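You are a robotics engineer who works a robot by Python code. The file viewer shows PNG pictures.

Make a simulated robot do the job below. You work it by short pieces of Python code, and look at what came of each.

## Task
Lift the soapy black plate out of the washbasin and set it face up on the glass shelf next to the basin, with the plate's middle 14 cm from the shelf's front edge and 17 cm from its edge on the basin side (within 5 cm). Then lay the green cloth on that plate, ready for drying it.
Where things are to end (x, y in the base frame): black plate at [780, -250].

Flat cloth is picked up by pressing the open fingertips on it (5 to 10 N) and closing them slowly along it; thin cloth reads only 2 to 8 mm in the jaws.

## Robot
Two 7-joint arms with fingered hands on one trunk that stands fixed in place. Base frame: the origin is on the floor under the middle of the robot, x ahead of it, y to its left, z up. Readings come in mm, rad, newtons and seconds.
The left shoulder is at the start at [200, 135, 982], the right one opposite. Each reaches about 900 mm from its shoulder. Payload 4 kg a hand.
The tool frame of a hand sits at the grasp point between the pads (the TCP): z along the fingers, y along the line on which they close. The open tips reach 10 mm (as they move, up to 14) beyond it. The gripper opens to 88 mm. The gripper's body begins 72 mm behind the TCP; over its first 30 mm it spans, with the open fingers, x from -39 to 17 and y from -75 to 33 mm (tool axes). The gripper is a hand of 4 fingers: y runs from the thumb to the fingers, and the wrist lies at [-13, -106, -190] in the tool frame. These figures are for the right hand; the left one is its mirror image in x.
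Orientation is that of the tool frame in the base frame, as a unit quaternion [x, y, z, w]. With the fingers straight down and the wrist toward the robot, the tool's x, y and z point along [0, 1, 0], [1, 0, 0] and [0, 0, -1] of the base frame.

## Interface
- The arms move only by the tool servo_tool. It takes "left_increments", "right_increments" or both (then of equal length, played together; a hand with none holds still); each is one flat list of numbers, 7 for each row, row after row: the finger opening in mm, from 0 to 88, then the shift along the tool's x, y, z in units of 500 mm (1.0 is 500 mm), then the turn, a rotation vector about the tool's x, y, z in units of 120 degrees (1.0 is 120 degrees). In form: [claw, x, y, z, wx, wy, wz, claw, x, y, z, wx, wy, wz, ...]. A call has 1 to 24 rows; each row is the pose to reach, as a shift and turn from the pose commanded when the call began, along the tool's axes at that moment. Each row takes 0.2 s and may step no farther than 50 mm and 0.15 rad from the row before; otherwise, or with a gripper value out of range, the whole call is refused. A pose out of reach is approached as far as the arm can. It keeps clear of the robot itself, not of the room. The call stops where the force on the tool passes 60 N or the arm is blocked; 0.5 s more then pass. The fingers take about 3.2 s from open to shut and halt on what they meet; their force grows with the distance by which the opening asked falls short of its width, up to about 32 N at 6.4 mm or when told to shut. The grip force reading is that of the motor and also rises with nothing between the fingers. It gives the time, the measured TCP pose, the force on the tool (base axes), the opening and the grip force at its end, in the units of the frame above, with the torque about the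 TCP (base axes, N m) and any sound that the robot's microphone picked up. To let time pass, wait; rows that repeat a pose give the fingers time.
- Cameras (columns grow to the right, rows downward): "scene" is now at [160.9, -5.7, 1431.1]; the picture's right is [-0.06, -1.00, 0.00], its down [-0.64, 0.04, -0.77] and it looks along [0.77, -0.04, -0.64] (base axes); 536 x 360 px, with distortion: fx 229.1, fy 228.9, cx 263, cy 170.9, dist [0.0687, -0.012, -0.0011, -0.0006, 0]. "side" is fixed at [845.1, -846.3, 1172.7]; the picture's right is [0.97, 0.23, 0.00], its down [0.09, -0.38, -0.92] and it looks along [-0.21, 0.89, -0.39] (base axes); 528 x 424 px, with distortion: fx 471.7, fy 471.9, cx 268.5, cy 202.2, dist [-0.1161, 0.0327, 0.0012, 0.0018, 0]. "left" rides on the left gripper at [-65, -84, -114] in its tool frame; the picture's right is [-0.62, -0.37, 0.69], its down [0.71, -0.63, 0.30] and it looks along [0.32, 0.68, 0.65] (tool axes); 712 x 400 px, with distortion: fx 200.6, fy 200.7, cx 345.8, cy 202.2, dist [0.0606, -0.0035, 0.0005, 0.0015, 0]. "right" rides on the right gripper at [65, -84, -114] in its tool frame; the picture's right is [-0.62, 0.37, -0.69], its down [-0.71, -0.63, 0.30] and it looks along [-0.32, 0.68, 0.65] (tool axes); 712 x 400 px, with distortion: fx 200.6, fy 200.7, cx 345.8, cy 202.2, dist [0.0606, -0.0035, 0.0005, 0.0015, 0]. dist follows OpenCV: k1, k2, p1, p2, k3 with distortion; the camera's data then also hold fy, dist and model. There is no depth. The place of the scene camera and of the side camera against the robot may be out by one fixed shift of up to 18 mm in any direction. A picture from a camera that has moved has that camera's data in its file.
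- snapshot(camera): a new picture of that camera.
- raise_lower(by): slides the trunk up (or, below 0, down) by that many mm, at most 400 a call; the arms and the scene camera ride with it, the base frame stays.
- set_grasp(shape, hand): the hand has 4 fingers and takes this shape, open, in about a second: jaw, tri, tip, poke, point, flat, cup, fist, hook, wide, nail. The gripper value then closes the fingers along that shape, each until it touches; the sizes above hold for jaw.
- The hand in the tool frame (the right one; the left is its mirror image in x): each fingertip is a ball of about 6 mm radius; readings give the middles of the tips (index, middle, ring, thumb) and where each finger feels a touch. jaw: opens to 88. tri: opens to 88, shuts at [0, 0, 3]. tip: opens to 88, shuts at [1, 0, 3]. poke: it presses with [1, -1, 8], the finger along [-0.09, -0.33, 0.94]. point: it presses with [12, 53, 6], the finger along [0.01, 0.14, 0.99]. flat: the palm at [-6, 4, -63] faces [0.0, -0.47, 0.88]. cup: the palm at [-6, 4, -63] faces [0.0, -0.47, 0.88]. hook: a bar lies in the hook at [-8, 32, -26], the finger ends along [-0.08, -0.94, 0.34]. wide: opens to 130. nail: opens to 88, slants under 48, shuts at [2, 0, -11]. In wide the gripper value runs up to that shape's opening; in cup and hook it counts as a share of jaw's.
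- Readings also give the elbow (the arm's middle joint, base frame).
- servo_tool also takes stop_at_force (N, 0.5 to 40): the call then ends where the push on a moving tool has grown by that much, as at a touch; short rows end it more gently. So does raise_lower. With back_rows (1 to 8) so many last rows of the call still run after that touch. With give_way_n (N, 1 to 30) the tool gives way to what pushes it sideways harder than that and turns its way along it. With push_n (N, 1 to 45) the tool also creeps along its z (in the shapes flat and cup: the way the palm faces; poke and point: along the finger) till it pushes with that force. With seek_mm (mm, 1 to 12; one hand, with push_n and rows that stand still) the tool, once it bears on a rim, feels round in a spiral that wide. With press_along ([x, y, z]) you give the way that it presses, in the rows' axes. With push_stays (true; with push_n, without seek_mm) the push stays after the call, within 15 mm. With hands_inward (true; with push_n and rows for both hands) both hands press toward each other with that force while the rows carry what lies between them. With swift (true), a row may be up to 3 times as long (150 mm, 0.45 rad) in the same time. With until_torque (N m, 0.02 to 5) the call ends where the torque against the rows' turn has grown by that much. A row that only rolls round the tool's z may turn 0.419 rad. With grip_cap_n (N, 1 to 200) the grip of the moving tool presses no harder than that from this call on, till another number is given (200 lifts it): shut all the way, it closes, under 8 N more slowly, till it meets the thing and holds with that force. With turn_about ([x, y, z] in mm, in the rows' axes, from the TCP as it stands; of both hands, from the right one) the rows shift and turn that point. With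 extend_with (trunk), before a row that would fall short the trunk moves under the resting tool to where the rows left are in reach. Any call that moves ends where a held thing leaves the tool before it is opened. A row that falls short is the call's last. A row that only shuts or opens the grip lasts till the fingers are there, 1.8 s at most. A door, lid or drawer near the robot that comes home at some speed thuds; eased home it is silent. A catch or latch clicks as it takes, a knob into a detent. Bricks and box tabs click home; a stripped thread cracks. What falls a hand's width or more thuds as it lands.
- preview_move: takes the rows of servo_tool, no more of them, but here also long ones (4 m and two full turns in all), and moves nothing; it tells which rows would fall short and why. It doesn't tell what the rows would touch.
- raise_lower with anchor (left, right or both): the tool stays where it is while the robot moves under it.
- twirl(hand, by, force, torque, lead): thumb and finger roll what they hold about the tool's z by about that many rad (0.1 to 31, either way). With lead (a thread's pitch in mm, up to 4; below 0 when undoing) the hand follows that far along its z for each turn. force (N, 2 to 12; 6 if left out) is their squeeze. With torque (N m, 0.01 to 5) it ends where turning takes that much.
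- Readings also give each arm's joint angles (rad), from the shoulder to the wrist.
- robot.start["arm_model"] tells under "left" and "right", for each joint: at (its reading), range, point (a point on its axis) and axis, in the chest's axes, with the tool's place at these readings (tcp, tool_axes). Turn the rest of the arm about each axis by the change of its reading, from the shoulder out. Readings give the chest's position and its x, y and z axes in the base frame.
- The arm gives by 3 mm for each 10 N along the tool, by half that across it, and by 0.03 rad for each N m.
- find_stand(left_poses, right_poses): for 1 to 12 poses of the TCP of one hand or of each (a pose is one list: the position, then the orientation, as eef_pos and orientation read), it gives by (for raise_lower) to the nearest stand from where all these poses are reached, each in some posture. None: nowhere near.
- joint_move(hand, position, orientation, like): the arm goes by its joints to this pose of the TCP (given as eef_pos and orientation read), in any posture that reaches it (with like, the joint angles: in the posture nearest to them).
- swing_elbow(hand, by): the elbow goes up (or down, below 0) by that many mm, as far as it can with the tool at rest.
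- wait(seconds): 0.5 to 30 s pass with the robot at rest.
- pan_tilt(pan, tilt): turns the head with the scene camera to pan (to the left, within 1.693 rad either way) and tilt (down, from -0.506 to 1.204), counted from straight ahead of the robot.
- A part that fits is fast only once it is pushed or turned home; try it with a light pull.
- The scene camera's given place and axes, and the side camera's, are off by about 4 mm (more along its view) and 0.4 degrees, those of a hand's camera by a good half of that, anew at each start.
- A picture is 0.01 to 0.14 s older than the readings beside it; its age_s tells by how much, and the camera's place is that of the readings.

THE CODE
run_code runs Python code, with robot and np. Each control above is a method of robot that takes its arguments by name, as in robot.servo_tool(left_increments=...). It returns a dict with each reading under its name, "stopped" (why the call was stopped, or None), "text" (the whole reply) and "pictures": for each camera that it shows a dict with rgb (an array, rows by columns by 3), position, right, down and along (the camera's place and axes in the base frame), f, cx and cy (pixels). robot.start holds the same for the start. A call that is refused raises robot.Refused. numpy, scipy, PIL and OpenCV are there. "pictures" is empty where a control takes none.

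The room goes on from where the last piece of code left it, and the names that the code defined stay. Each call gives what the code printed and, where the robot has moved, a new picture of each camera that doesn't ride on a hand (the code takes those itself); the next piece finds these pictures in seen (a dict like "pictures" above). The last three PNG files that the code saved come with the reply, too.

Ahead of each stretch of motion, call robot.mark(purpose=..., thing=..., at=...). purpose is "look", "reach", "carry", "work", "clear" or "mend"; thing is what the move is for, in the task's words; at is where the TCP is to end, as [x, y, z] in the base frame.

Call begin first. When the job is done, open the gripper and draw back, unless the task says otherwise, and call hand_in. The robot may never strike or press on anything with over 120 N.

Request:
begin()

```text
The code runs in /workdir/runs/start0.
clock: 0.0
left_eef_pos: [526.2, 177.9, 1003.9]
left_orientation: [0.707, 0.707, -0.001, 0.0]
left_ft_force: [-0.1, 0.7, 0.1]
left_moment: [0.01, 0.01, 0.0]
left_finger_gap: 87.5
left_grip_force: 0.0
left_shape: jaw
left_fingertips: [[-5.4, 49.3, 1.9], [9.4, 50.2, 3.2], [22.5, 49.4, 0.4], [0.5, -49.3, 0.8]]
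left_joint angles: [-0.028, -0.278, -0.229, 2.423, 0.187, 0.361, -0.368]
left_elbow: [136.7, 144.8, 1340.7]
right_eef_pos: [401.3, -225.7, 1024.6]
right_orientation: [0.707, 0.707, -0.001, -0.001]
right_ft_force: [-0.1, -0.6, 0.4]
right_moment: [-0.04, 0.03, 0.01]
right_finger_gap: 87.6
right_grip_force: 0.0
right_shape: jaw
right_fingertips: [[4.5, 49.0, 1.9], [-9.0, 49.7, 2.9], [-23.3, 50.0, 0.0], [0.2, -50.1, 1.3]]
right_joint angles: [0.227, -0.648, -0.326, 2.55, 0.204, 0.658, -0.674]
right_elbow: [13.5, -102.4, 1289.0]
trunk travel left (down, up): [-437.0, 333.0]
chest position: [201.5, -0.6, 981.8]
chest axes: [[1.0, -0.0002, -0.0008], [0.0002, 1.0, 0.0], [0.0008, 0.0, 1.0]]
head pan, tilt: [-0.056, 0.696]
at 0 s; pictures: scene, side
```

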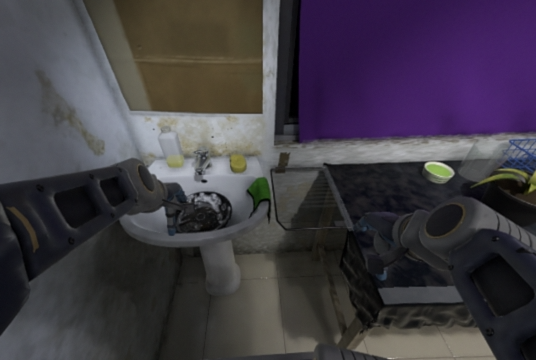

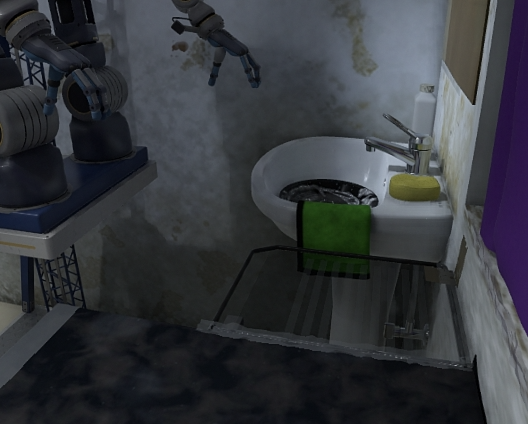

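```python
from PIL import Image
import cv2
print(robot.start.keys())
P={}
for c in ['scene','side','left','right']:
    r=robot.snapshot(camera=c)
    p=r['pictures'][c]; P[c]=p
    print(c,{k:v for k,v in p.items() if k!='rgb'})
def save(p,name,box=None,s=3,g=1.0):
    im=p['rgb']
    if box: im=im[box[1]:box[3],box[0]:box[2]]
    im=(255*(im/255.0)**g).astype(np.uint8)
    im=cv2.resize(im,None,fx=s,fy=s,interpolation=cv2.INTER_CUBIC)
    Image.fromarray(im).save(name)
save(P['scene'],'a.png',(100,120,400,300),5,0.7)
save(P['side'],'b.png',(170,80,510,400),4,0.7)
save(P['left'],'c.png',None,2,0.7)
print(robot.start['arm_model'])
```

```text
dict_keys(['stopped', 'text', 'clock', 'left_eef_pos', 'left_orientation', 'left_ft_force', 'left_moment', 'left_finger_gap', 'left_grip_force', 'left_shape', 'left_fingertips', 'left_joint angles', 'left_elbow', 'right_eef_pos', 'right_orientation', 'right_ft_force', 'right_moment', 'right_finger_gap', 'right_grip_force', 'right_shape', 'right_fingertips', 'right_joint angles', 'right_elbow', 'trunk travel left (down, up)', 'chest position', 'chest axes', 'head pan, tilt', 'pictures', 'arm_model'])
scene {'position': array([ 160.9,   -5.7, 1431.1]), 'right': array([-5.680e-02, -9.984e-01,  1.000e-04]), 'down': array([-0.6405,  0.0364, -0.7671]), 'along': array([ 0.7659, -0.0436, -0.6415]), 'f': 229.1, 'cx': 263.0, 'cy': 170.9, 'fy': 228.9, 'dist': array([ 0.0687, -0.012 , -0.0011, -0.0006,  0.    ]), 'model': 'radial', 'age_s': 0.073}
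side {'position': array([ 845.1, -846.3, 1172.7]), 'right': array([0.9729, 0.2313, 0.    ]), 'down': array([ 0.0912, -0.3837, -0.9189]), 'along': array([-0.2126,  0.894 , -0.3944]), 'f': 471.7, 'cx': 268.5, 'cy': 202.2, 'fy': 471.9, 'dist': array([-0.1161,  0.0327,  0.0012,  0.0018,  0.    ]), 'model': 'radial', 'age_s': 0.087}
left {'position': array([ 443.2,  114.5, 1117.1]), 'right': array([-0.37  , -0.6217, -0.6904]), 'down': array([-0.6305,  0.7138, -0.3049]), 'along': array([ 0.6824,  0.3225, -0.656 ]), 'f': 200.6, 'cx': 345.8, 'cy': 202.2, 'fy': 200.7, 'dist': array([ 0.0606, -0.0035,  0.0005,  0.0015,  0.    ]), 'model': 'radial', 'age_s': 0.072}
right {'position': array([ 318.6, -161.2, 1137.4]), 'right': array([ 0.3701, -0.6198,  0.6921]), 'down': array([-0.6301, -0.7149, -0.3033]), 'along': array([ 0.6826, -0.3239, -0.655 ]), 'f': 200.6, 'cx': 345.8, 'cy': 202.2, 'fy': 200.7, 'dist': array([ 0.0606, -0.0035,  0.0005,  0.0015,  0.    ]), 'model': 'radial', 'age_s': 0.091}
{'left': {'at': [-0.0274, -0.27698, -0.22916, 2.42287, 0.18745, 0.36128, -0.36792], 'range': [[-2.16421, 2.16421], [-1.46608, 2.05949], [-2.56563, 2.56563], [0.03491, 2.56563], [-2.86234, 2.86234], [-2.00713, 2.00713], [-3.00197, 3.00197]], 'point': [[-0.6, 135.0, -149.6], [-0.8, 135.0, 0.4], [-30.4, 135.8, 104.4], [-64.7, 145.1, 356.9], [39.4, 163.9, 331.7], [219.1, 191.5, 212.6], [261.3, 191.5, 156.8]], 'axis': [[-0.0008, 0.0, 1.0], [0.0273, 0.9996, 0.0], [0.2741, -0.0075, -0.9617], [-0.1917, 0.9795, -0.0623], [-0.8268, -0.127, 0.548], [-0.2869, 0.9331, -0.2166], [-0.6024, 0.0001, 0.7982]], 'slides': [False, False, False, False, False, False, False], 'tcp': [325.2, 178.9, 22.9], 'tool_axes': [[0.0001, 1.0, 0.0], [1.0, -0.0001, 0.0007], [0.0007, 0.0, -1.0]]}, 'right': {'at': [0.22707, -0.64717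, -0.32707, 2.55062, 0.20385, 0.65799, -0.67422], 'range': [[-2.16421, 2.16421], [-1.46608, 2.05949], [-2.56563, 2.56563], [0.03491, 2.56563], [-2.86234, 2.86234], [-2.00713, 2.00713], [-3.00197, 3.00197]], 'point': [[-0.6, -135.0, -149.6], [-0.8, -135.0, 0.4], [-64.3, -120.3, 86.6], [-188.1, -104.0, 309.0], [-92.1, -155.1, 307.8], [94.3, -238.1, 233.1], [136.5, -238.1, 177.2]], 'axis': [[0.0008, 0.0, -1.0], [0.2252, 0.9743, 0.0002], [-0.588, 0.1358, 0.7974], [0.4629, 0.8649, 0.1941], [0.8579, -0.382, -0.3438], [0.4985, 0.781, 0.3761], [0.6025, -0.0002, -0.7981]], 'slides': [False, False, False, False, False, False, False], 'tcp': [200.4, -225.5, 43.4], 'tool_axes': [[0.0003, 1.0, 0.0], [1.0, -0.0003, 0.0008], [0.0008, 0.0, -1.0]]}}
at 0 s; pictures: a.png, b.png, c.png
```

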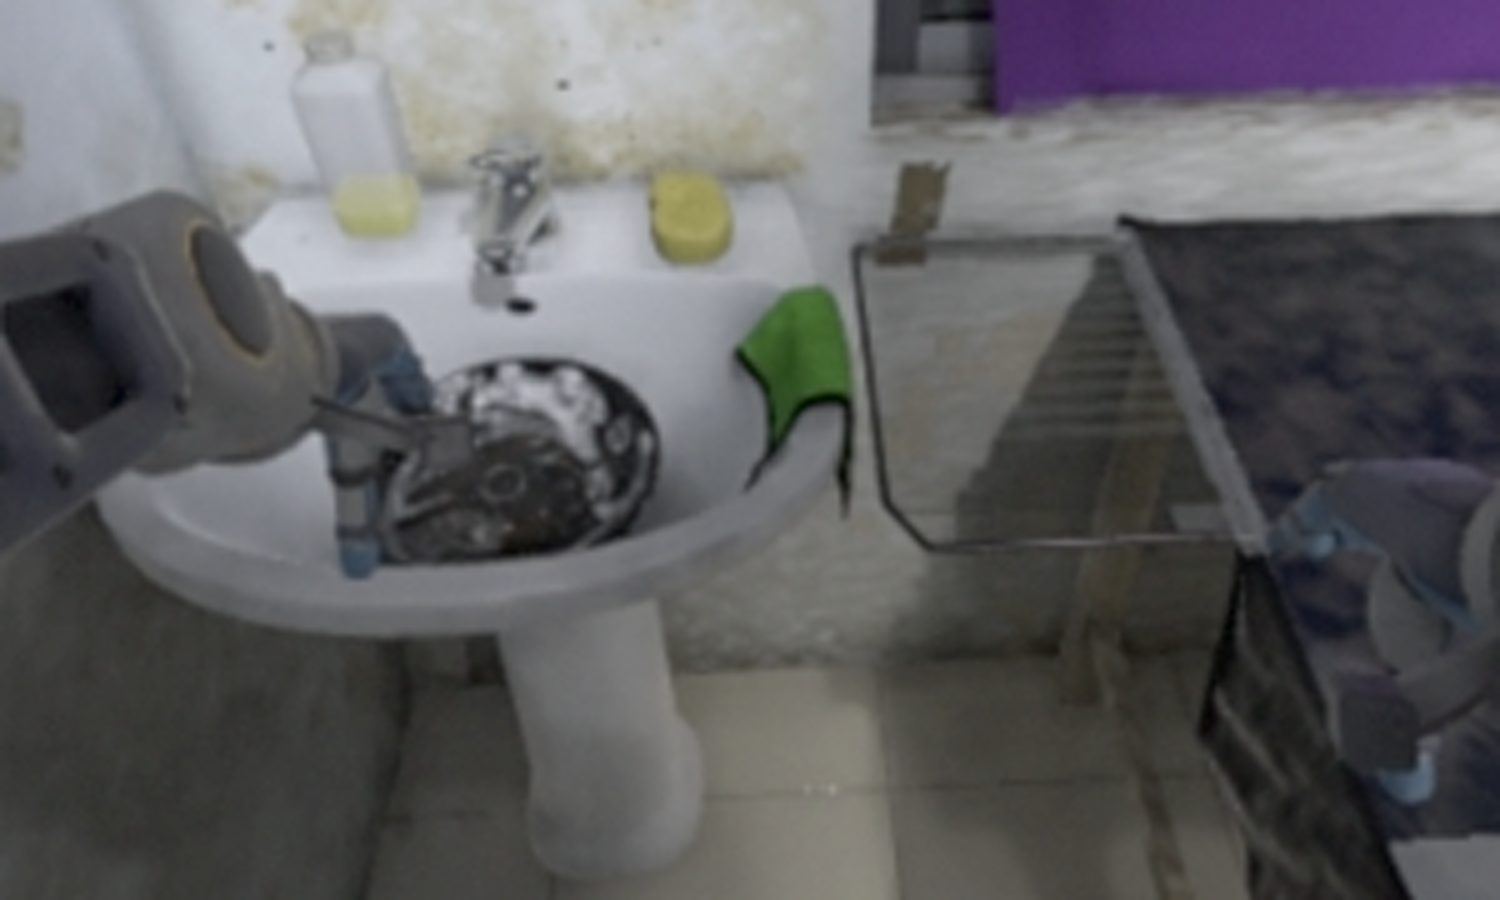

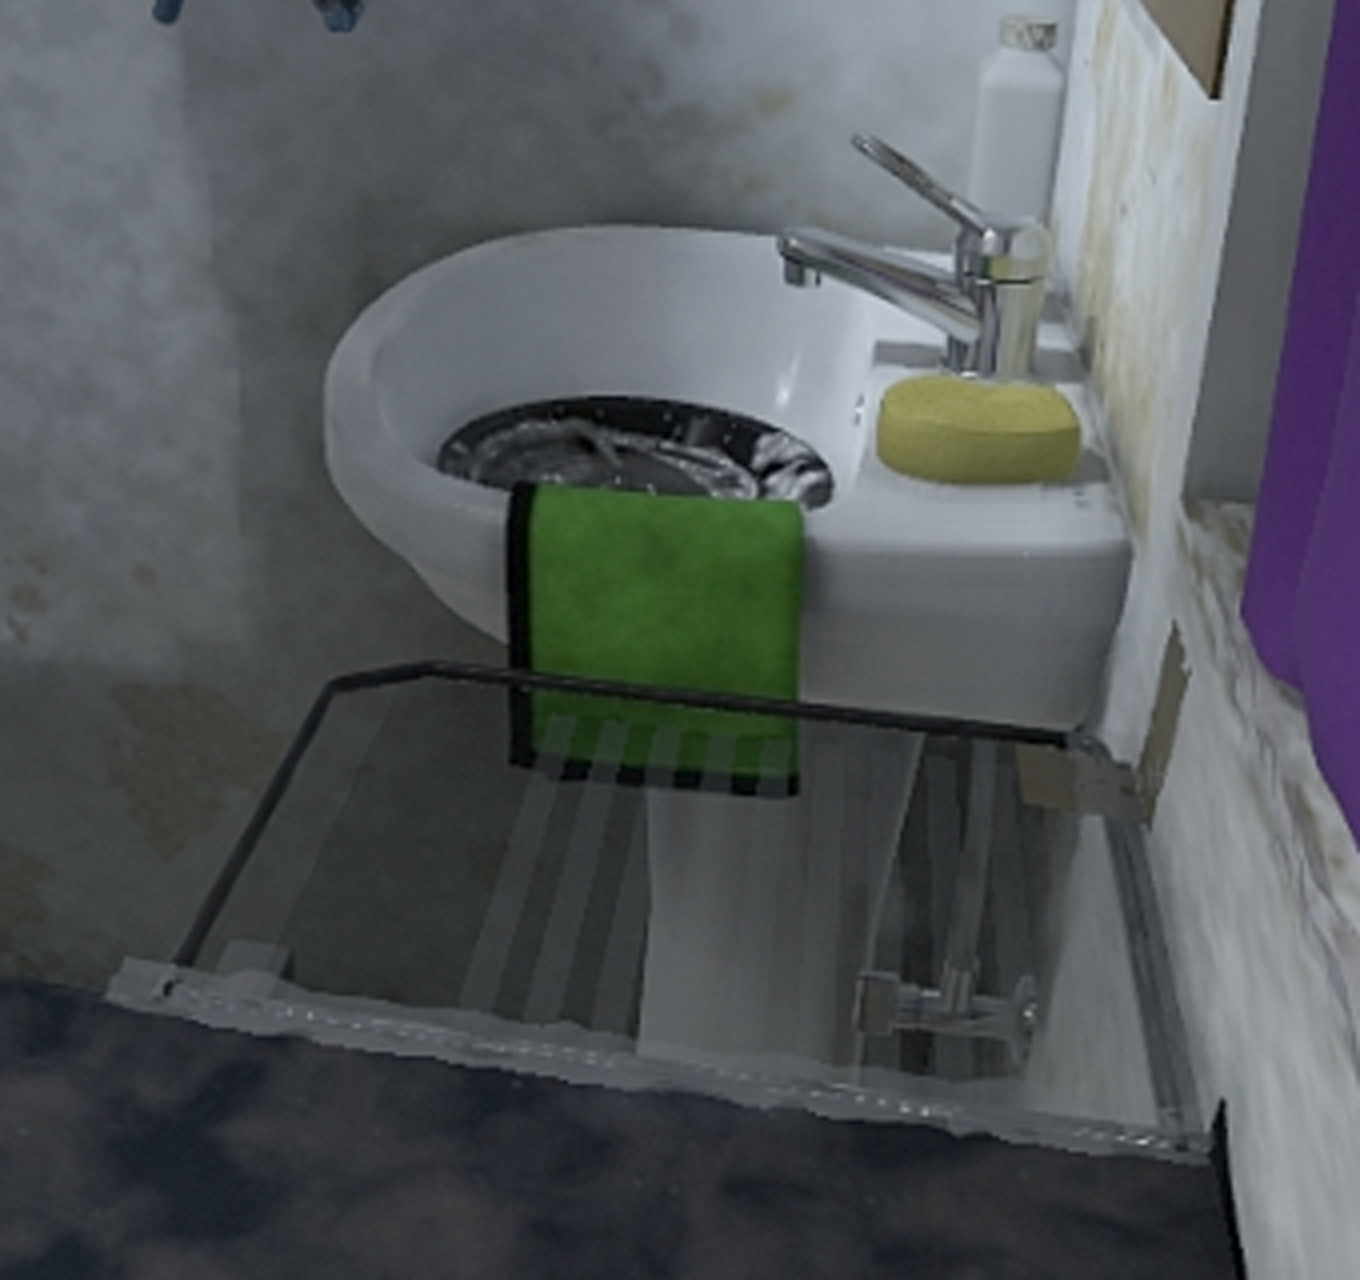

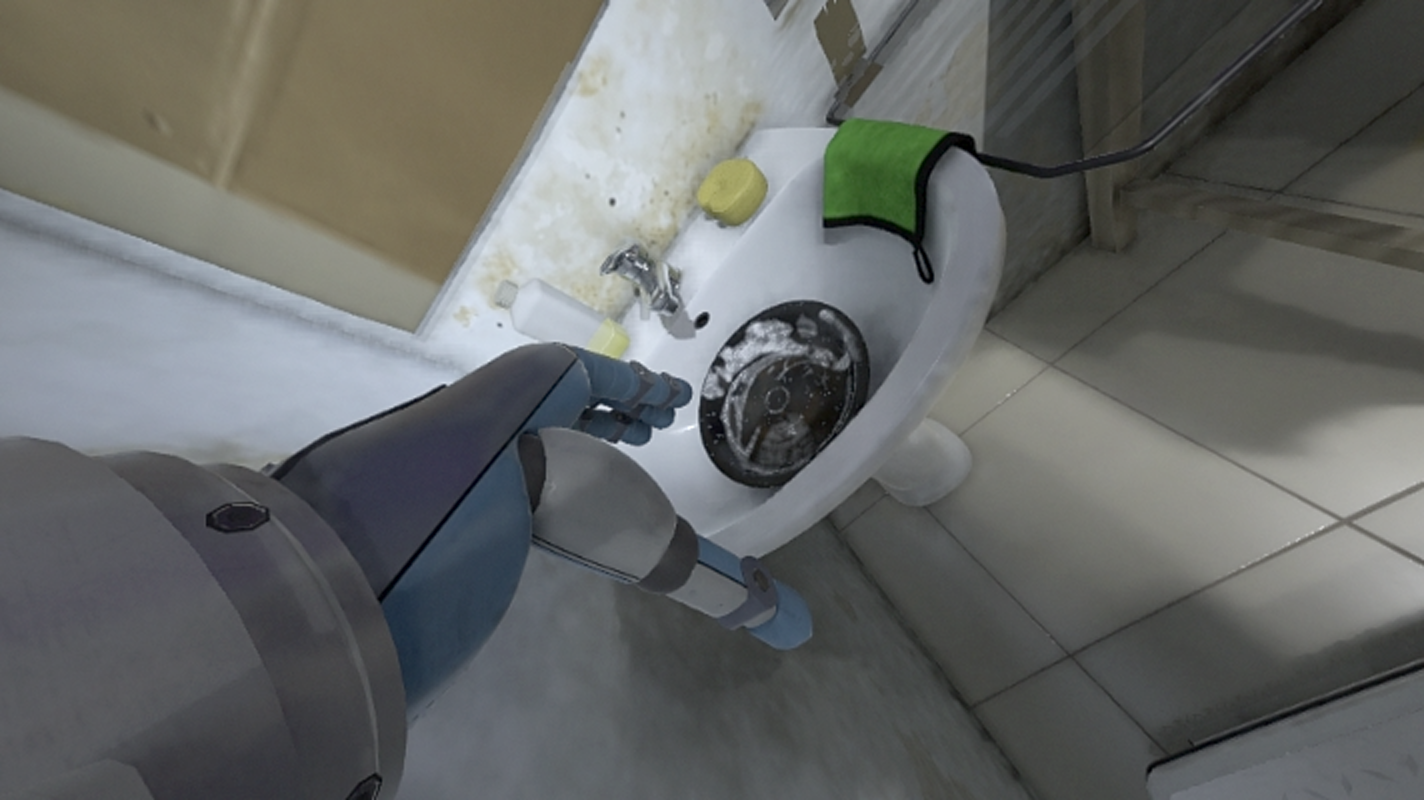

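```python
save(P['right'],'a.png',None,2,0.7)
save(P['left'],'b.png',(320,40,520,280),6,0.7)
save(P['side'],'c.png',(240,120,400,240),9,0.7)
```

```text
at 0 s; pictures: a.png, b.png, c.png
```

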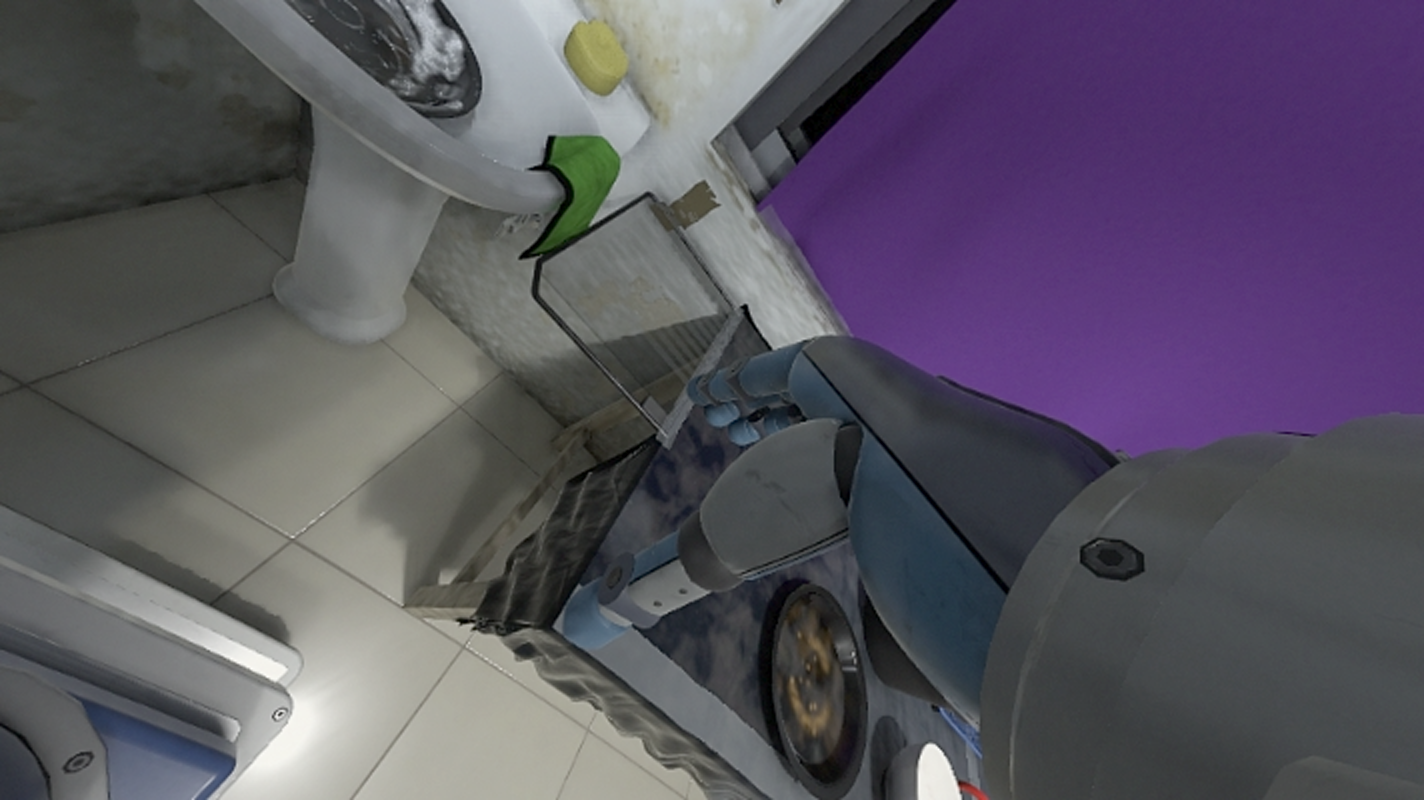

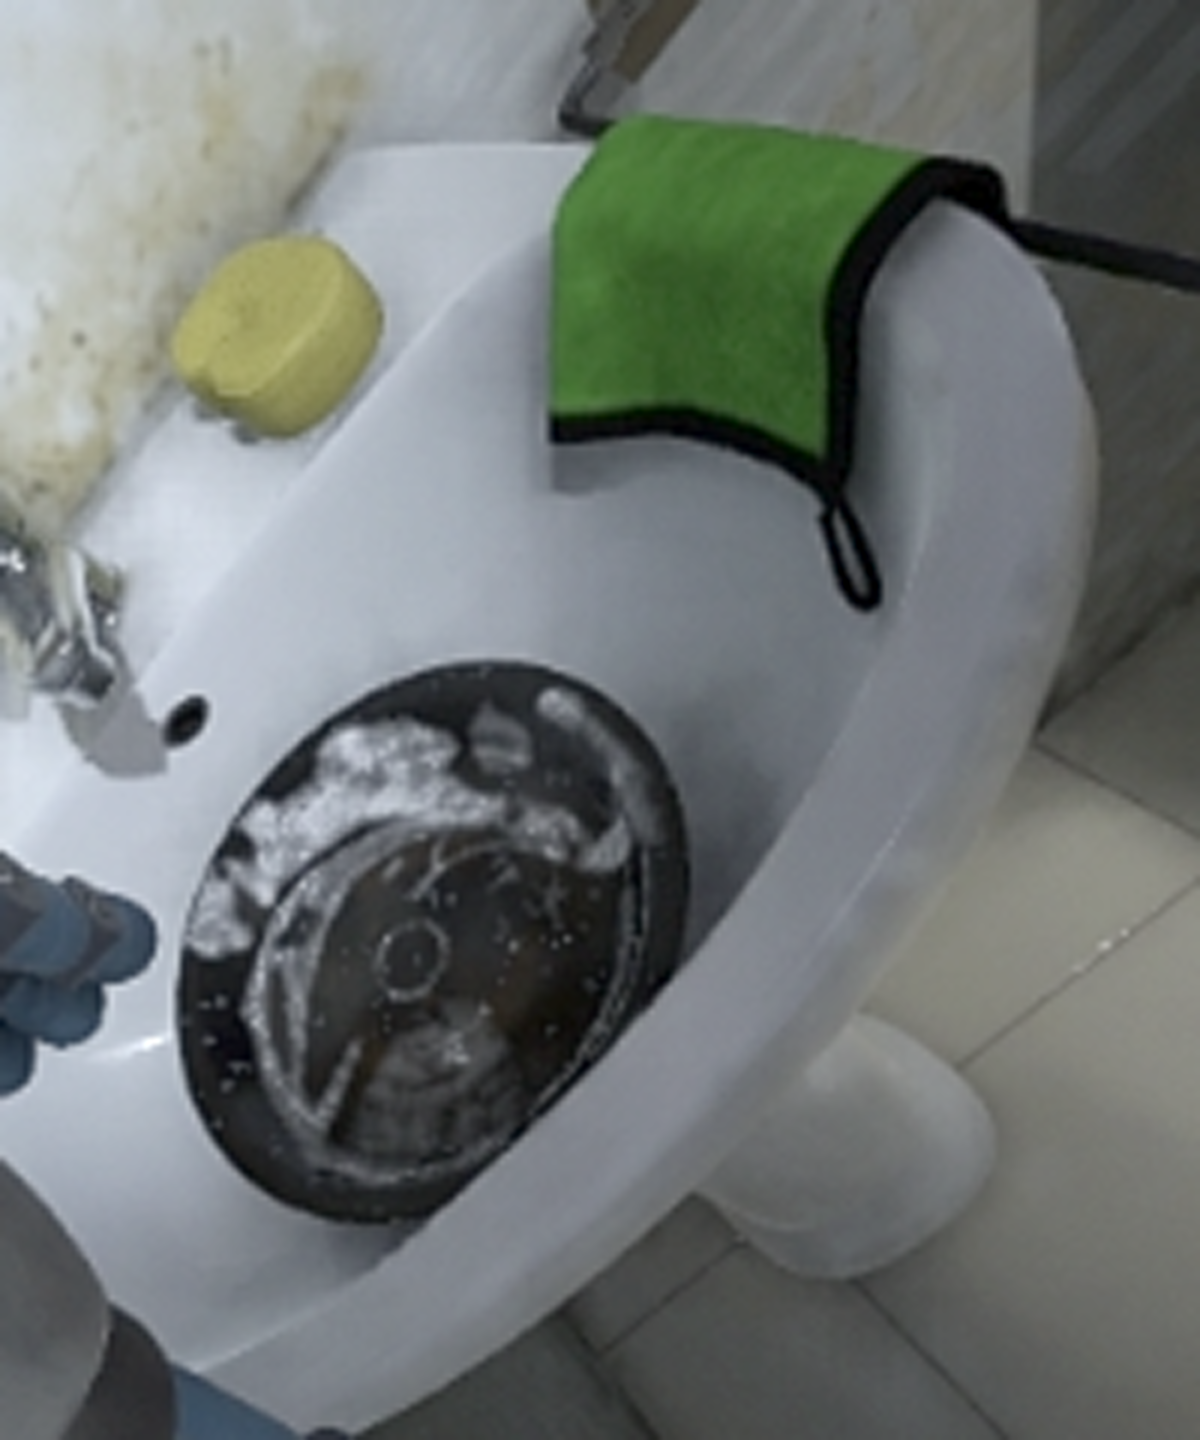

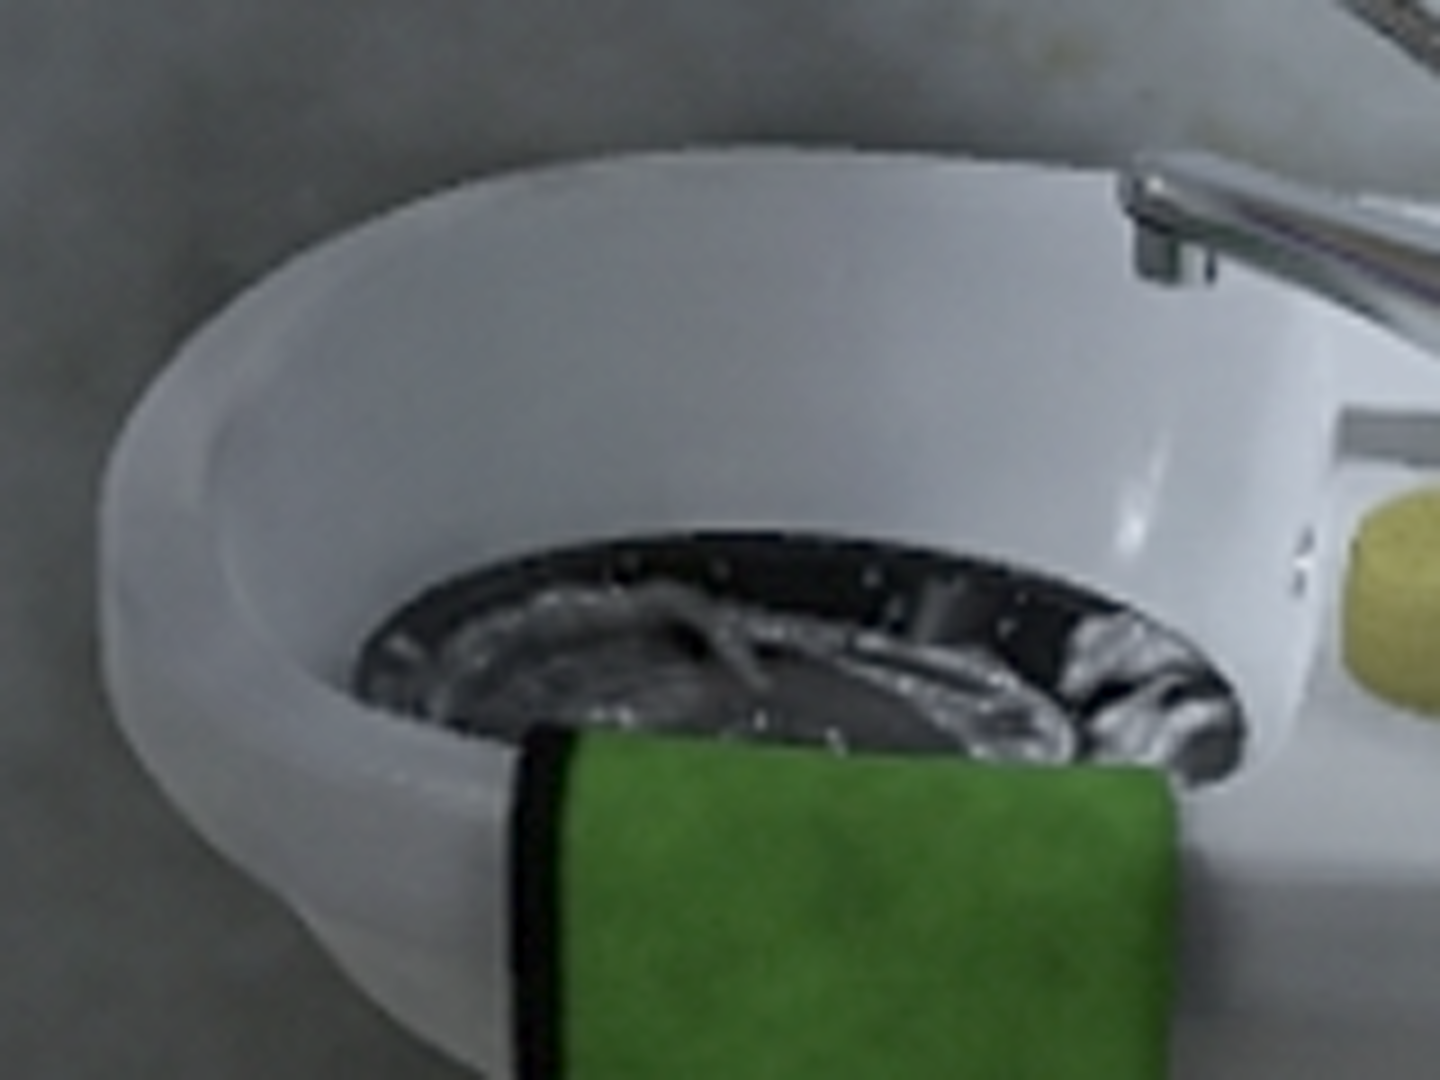

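```python
from scipy.optimize import least_squares
from scipy.spatial.transform import Rotation as Rot
def K(p): return np.array([[p['f'],0,p['cx']],[0,p['fy'],p['cy']],[0,0,1.]])
def Rm(p): return np.array([p['right'],p['down'],p['along']])
def ray(p,uv):
    n=cv2.undistortPointsIter(np.array([[uv]],float),K(p),np.array(p['dist']),None,None,(3,100,1e-9))[0,0]
    d=Rm(p).T@np.array([n[0],n[1],1]); return np.array(p['position'],float),d/np.linalg.norm(d)
def proj(p,X):
    X=np.atleast_2d(X).astype(float); c=(X-p['position'])@Rm(p).T
    return cv2.projectPoints(c,np.zeros(3),np.zeros(3),K(p),np.array(p['dist']))[0][:,0]
def onz(p,uv,z):
    o,d=ray(p,uv); return o+d*(z-o[2])/d[2]
def tri(*obs):
    A=np.zeros((3,3));b=np.zeros(3);rs=[ray(p,uv) for p,uv in obs]
    for o,d in rs:
        M=np.eye(3)-np.outer(d,d);A+=M;b+=M@o
    X=np.linalg.solve(A,b)
    return X.round(1),[round(float(np.linalg.norm(np.cross(X-o,d))),1) for o,d in rs]
def un(pts,x0,y0,s): return np.array([[x0+(x+.5)/s-.5,y0+(y+.5)/s-.5] for x,y in pts])
rim={'left':un([(490,658),(600,690),(670,780),(692,880),(680,960),(380,1225),(280,1195),(200,1110),(177,1010),(195,900),(260,775),(370,690)],320,40,6),
'side':un([(352,690),(420,605),(560,552),(740,532),(900,545),(1060,585),(1190,650),(1248,730),(1220,780)],240,120,9),
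'scene':un([(520,358),(600,370),(650,415),(661,460),(640,515),(450,373)],100,120,5),
'right':un([(481,80),(470,110),(445,118),(440,0),(465,35)],0,0,2)}
def circ_res(q,obs):
    c=q[:3];n=np.array([q[3],q[4],1]);n/=np.linalg.norm(n);out=[]
    a=np.cross(n,[0,1,0]);a/=np.linalg.norm(a);b=np.cross(n,a)
    t=np.linspace(0,2*np.pi,2000);C=c+q[5]*(np.outer(np.cos(t),a)+np.outer(np.sin(t),b))
    for p,pts in obs:
        u=proj(p,C).astype(np.float32)
        for x in pts: out.append(cv2.pointPolygonTest(u,(float(x[0]),float(x[1])),True))
    return np.array(out)
for cams in (['left','side','scene','right'],['left','right'],['left','side'],['left','scene','right']):
    s=least_squares(circ_res,[720,170,760,0,0,110],args=([(P[c],rim[c]) for c in cams],),x_scale=[1,1,1,.01,.01,1],diff_step=None,jac=lambda q,obs:np.array([(circ_res(q+e,obs)-circ_res(q-e,obs))/(2*e.sum()) for e in np.diag([.5,.5,.5,.005,.005,.5])]).T)
    print(cams,s.x.round(3),np.abs(s.fun).mean())
U=lambda pt,x0,y0,s: un([pt],x0,y0,s)[0]
sc=lambda pt:(P['scene'],U(pt,100,120,5)); sd=lambda pt:(P['side'],U(pt,170,80,4)); lf=lambda pt:(P['left'],U(pt,0,0,2)); rt=lambda pt:(P['right'],U(pt,0,0,2)); l6=lambda pt:(P['left'],U(pt,320,40,6))
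print('shelf c1',tri(sc((887,505)),sd((432,668)),lf((1047,172)),rt((540,260))))
print('shelf c2',tri(sc((928,548)),sd((333,686)),lf((1140,151)),rt((536,295))))
print('shelf back',tri(sc((857,248)),sd((1090,742)),lf((830,119)),rt((650,195))))
print('shelf fr',tri(sc((1250,540)),sd((172,988)),rt((665,438))))
print('shelf c1 lr',tri(lf((1047,172)),rt((540,260))),tri(lf((1140,151)),rt((536,295))),tri(lf((830,119)),rt((650,195))))
print('overflow',tri(sc((520,305)),l6((186,720))))
print('cloth inner back',tri(sc((737,352)),l6((551,440)),rt((549,137))))
print('cloth outer front',tri(sc((846,517)),sd((511,765)),rt((520,258))))
print('spout',tri(sc((497,262)),sd((795,240)),l6((75,660))))
```

```text
['left', 'side', 'scene', 'right'] [7.45566e+02 1.98222e+02 7.43982e+02 6.00000e-03 8.00000e-03 1.15447e+02] 0.6294880320774019
['left', 'right'] [ 7.46656e+02  1.98291e+02  7.43976e+02  1.00000e-03 -5.00000e-03
  1.14781e+02] 0.6678561288677737
['left', 'side'] [7.45811e+02 1.98120e+02 7.45203e+02 2.00000e-03 2.50000e-02 1.15826e+02] 0.5666683730409984
['left', 'scene', 'right'] [ 7.46640e+02  1.98174e+02  7.44147e+02  1.00000e-03 -8.00000e-03
  1.14815e+02] 0.5819074083095256
shelf c1 (array([685.3, -86.1, 752.3]), [0.8, 4.4, 3.7, 2.5])
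shelf c2 (array([ 645.7, -112.3,  751.2]), [1.3, 5.0, 3.5, 0.9])
shelf back (array([979.5, -88.6, 750.9]), [2.6, 1.8, 1.8, 2.8])
shelf fr (array([ 643. , -341.6,  750. ]), [1.3, 0.8, 2.0])
shelf c1 lr (array([686. , -84.3, 754.7]), [1.9, 1.9]) (array([ 648.2, -111.6,  750.4]), [1.5, 1.5]) (array([978.7, -87.7, 751.1]), [2.1, 2.1])
overflow (array([875.7, 198.6, 791.6]), [0.2, 0.2])
cloth inner back (array([832.9,  25.1, 768.2]), [3.6, 2.8, 4.0])
cloth outer front (array([719.6, -60. , 689.7]), [3.3, 4.8, 3.1])
spout (array([824.6, 193.2, 885.7]), [3.6, 3.7, 0.6])
at 0 s; pictures: none, as the robot has not moved
```

```python
def topview(p,z,x0=500,x1=1020,y0=-140,y1=520,s=1.5,g=0.7,grid=True):
    xs=np.arange(x1,x0,-1/s);ys=np.arange(y1,y0,-1/s)
    Y,X=np.meshgrid(ys,xs);pts=np.stack([X,Y,np.full_like(X,z)],-1).reshape(-1,3)
    u=proj(p,pts).reshape(*X.shape,2).astype(np.float32)
    im=cv2.remap(p['rgb'],u[...,0],u[...,1],cv2.INTER_CUBIC)
    im=(255*(im/255.)**g).astype(np.uint8)
    if grid:
        for x in range(int(np.ceil(x0/50)*50),int(x1),50):
            r=int((x1-x)*s);im[r,::4]=(255,0,0);cv2.putText(im,str(x),(0,r),0,.4,(255,255,0))
        for y in range(int(np.ceil(y0/50)*50),int(y1),50):
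            c=int((y1-y)*s)
            if c<im.shape[1]: im[::4,c]=(255,0,0);cv2.putText(im,str(y),(c,12),0,.4,(255,255,0))
    return im
for n,c in zip('abc',['scene','left','right']):
    Image.fromarray(topview(P[c],820,x0=510,s=2)).save(n+'.png')
print(tri(sc((835,400)),l6((940,170)),sd((520,490)),rt((568,182))))
print(tri(sc((820,288)),l6((630,118)),sd((800,505)),rt((617,150))))
```

```text
(array([717.2, -51.4, 830.8]), [1.4, 1.4, 3.0, 1.1])
(array([840. , -45.3, 830.4]), [1.5, 3.9, 3.0, 5.0])
at 0 s; pictures: a.png, b.png, c.png
```

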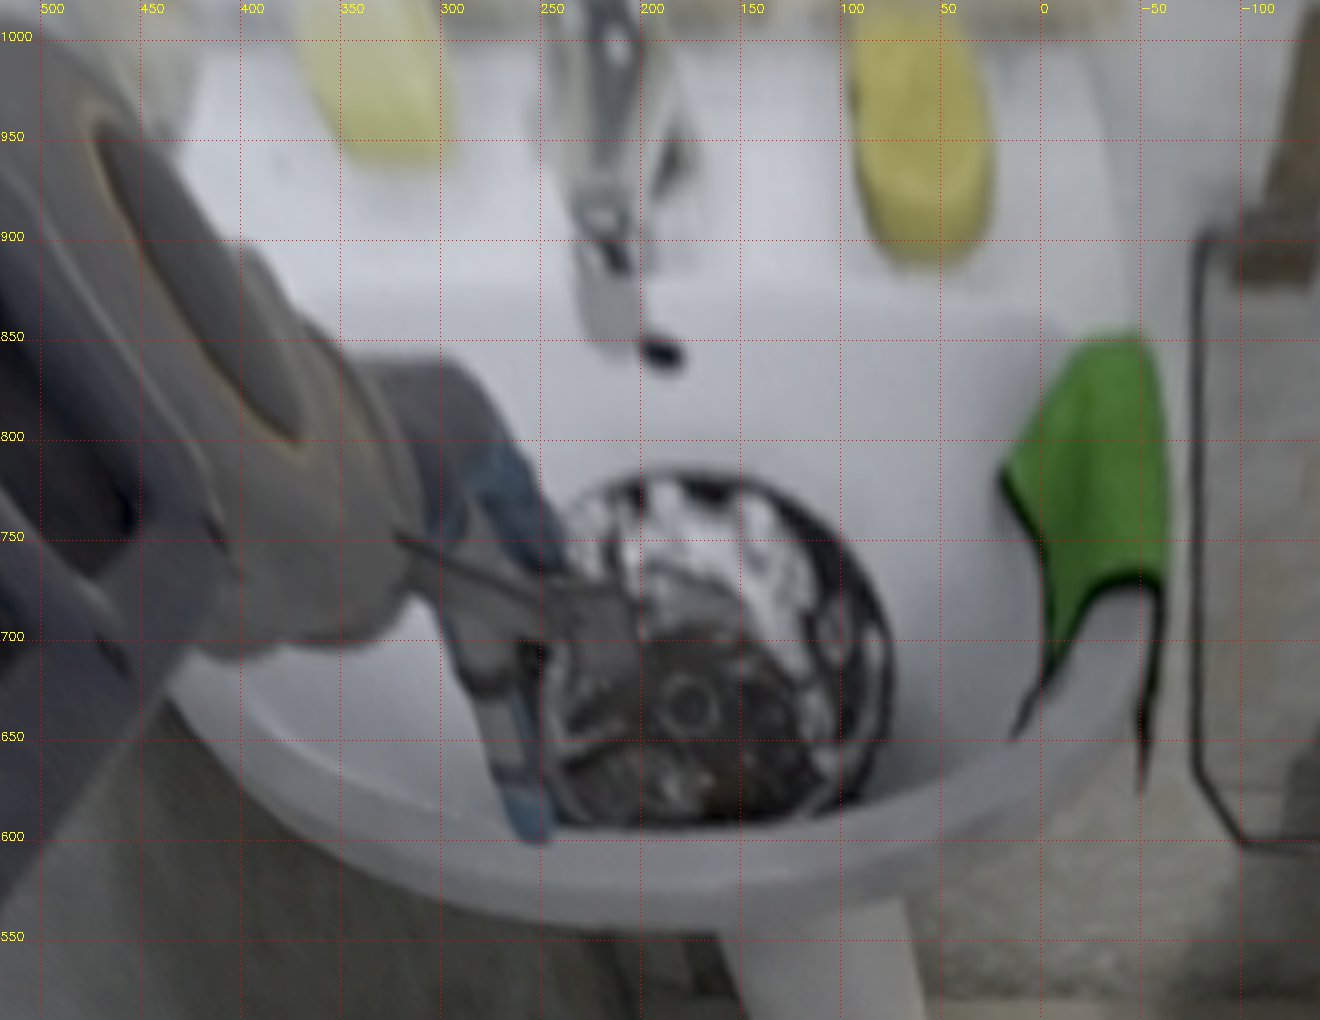

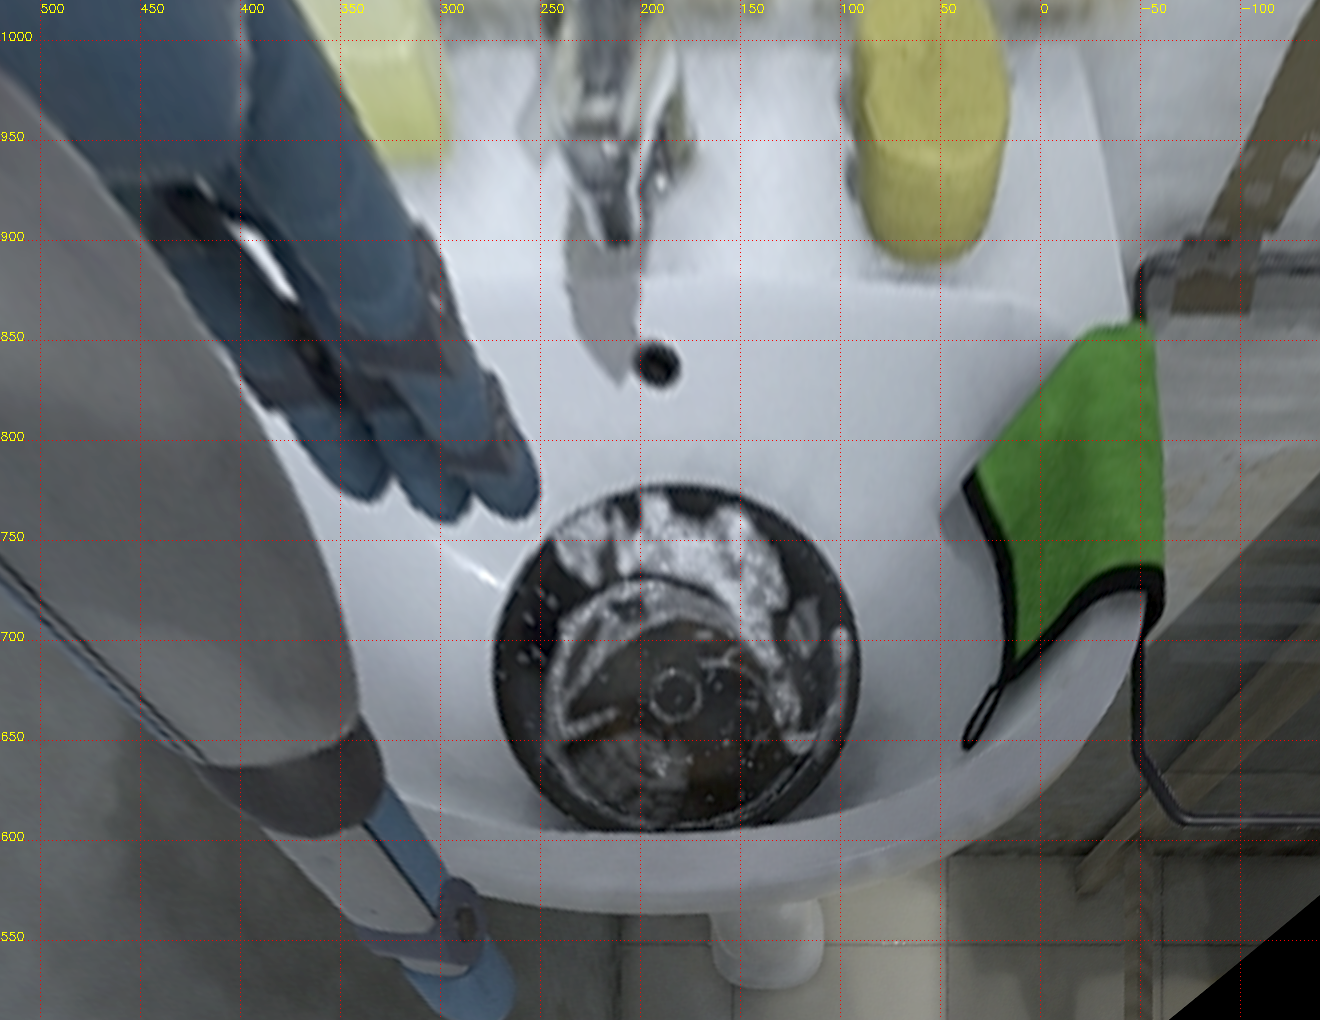

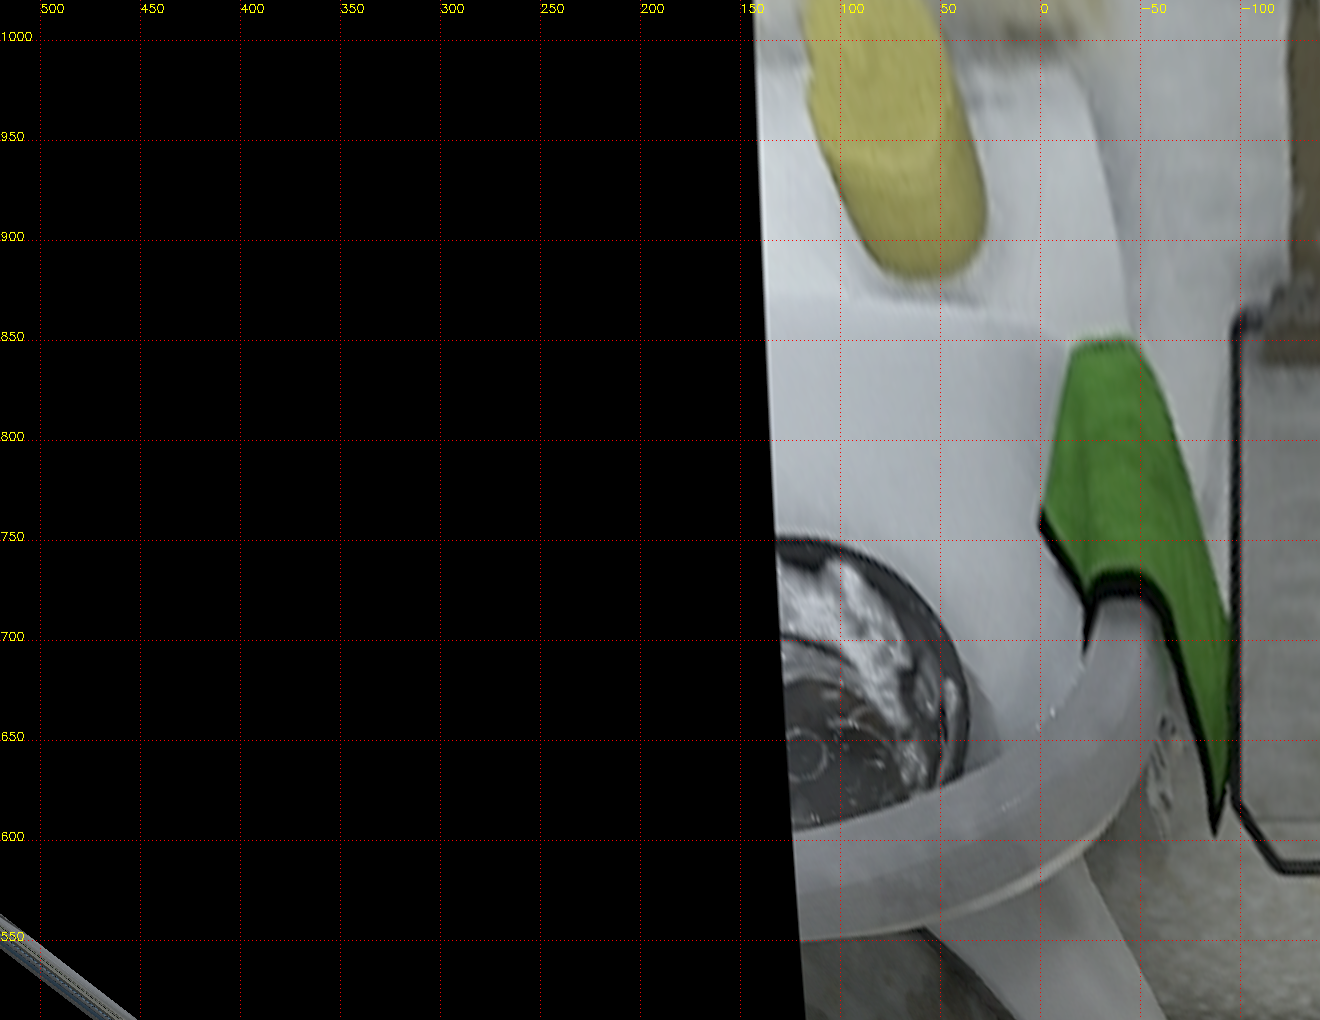

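```python
def planeview(p,o,ex,ey,xr,yr,s=4,g=0.6,step=20):
    xs=np.arange(xr[0],xr[1],1/s);ys=np.arange(yr[0],yr[1],1/s)
    X,Y=np.meshgrid(xs,ys);pts=np.array(o)+X.reshape(-1,1)*np.array(ex)+Y.reshape(-1,1)*np.array(ey)
    u=proj(p,pts).reshape(*X.shape,2).astype(np.float32)
    im=cv2.remap(p['rgb'],u[...,0],u[...,1],cv2.INTER_CUBIC)
    im=(255*(im/255.)**g).astype(np.uint8)
    if step:
        for x in range(int(np.ceil(xr[0]/step)*step),int(xr[1]),step):
            c=int((x-xr[0])*s);im[::5,c]=(255,0,0);cv2.putText(im,str(x),(c,12),0,.4,(255,255,0))
        for y in range(int(np.ceil(yr[0]/step)*step),int(yr[1]),step):
            r=int((y-yr[0])*s);im[r,::5]=(255,0,0);cv2.putText(im,str(y),(0,r),0,.4,(255,255,0))
    return im
S=robot.start
Image.fromarray(planeview(P['side'],S['left_eef_pos'],[1,0,0],[0,0,-1],(-160,100),(-200,40),4)).save('a.png')
Image.fromarray(planeview(P['side'],S['right_eef_pos'],[1,0,0],[0,0,-1],(-160,100),(-200,40),4,0.5)).save('b.png')
Image.fromarray(planeview(P['left'],[746,198,726],[0,-1,0],[-1,0,0],(-160,160),(-160,160),3.5,0.6)).save('c.png')
print('ring',tri(sc((505,483)),l6((412,962))))
print('cloth inner front',tri(sc((770,455)),l6((838,485)),rt((540,168))))
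print('loop end',tri(sc((748,490)),l6((870,608))))
print('wall corner', tri(lf((415,333)),(P['scene'],(130,110))))
```

```text
ring (array([756.6, 207.5, 709.6]), [1.1, 1.1])
cloth inner front (array([724.3,  -5.3, 782.1]), [9.9, 12.8, 22.5])
loop end (array([702.5,  16.3, 746.5]), [5.6, 5.6])
wall corner (array([1002.2,  443.1, 1043.7]), [2.0, 2.0])
at 0 s; pictures: a.png, b.png, c.png
```

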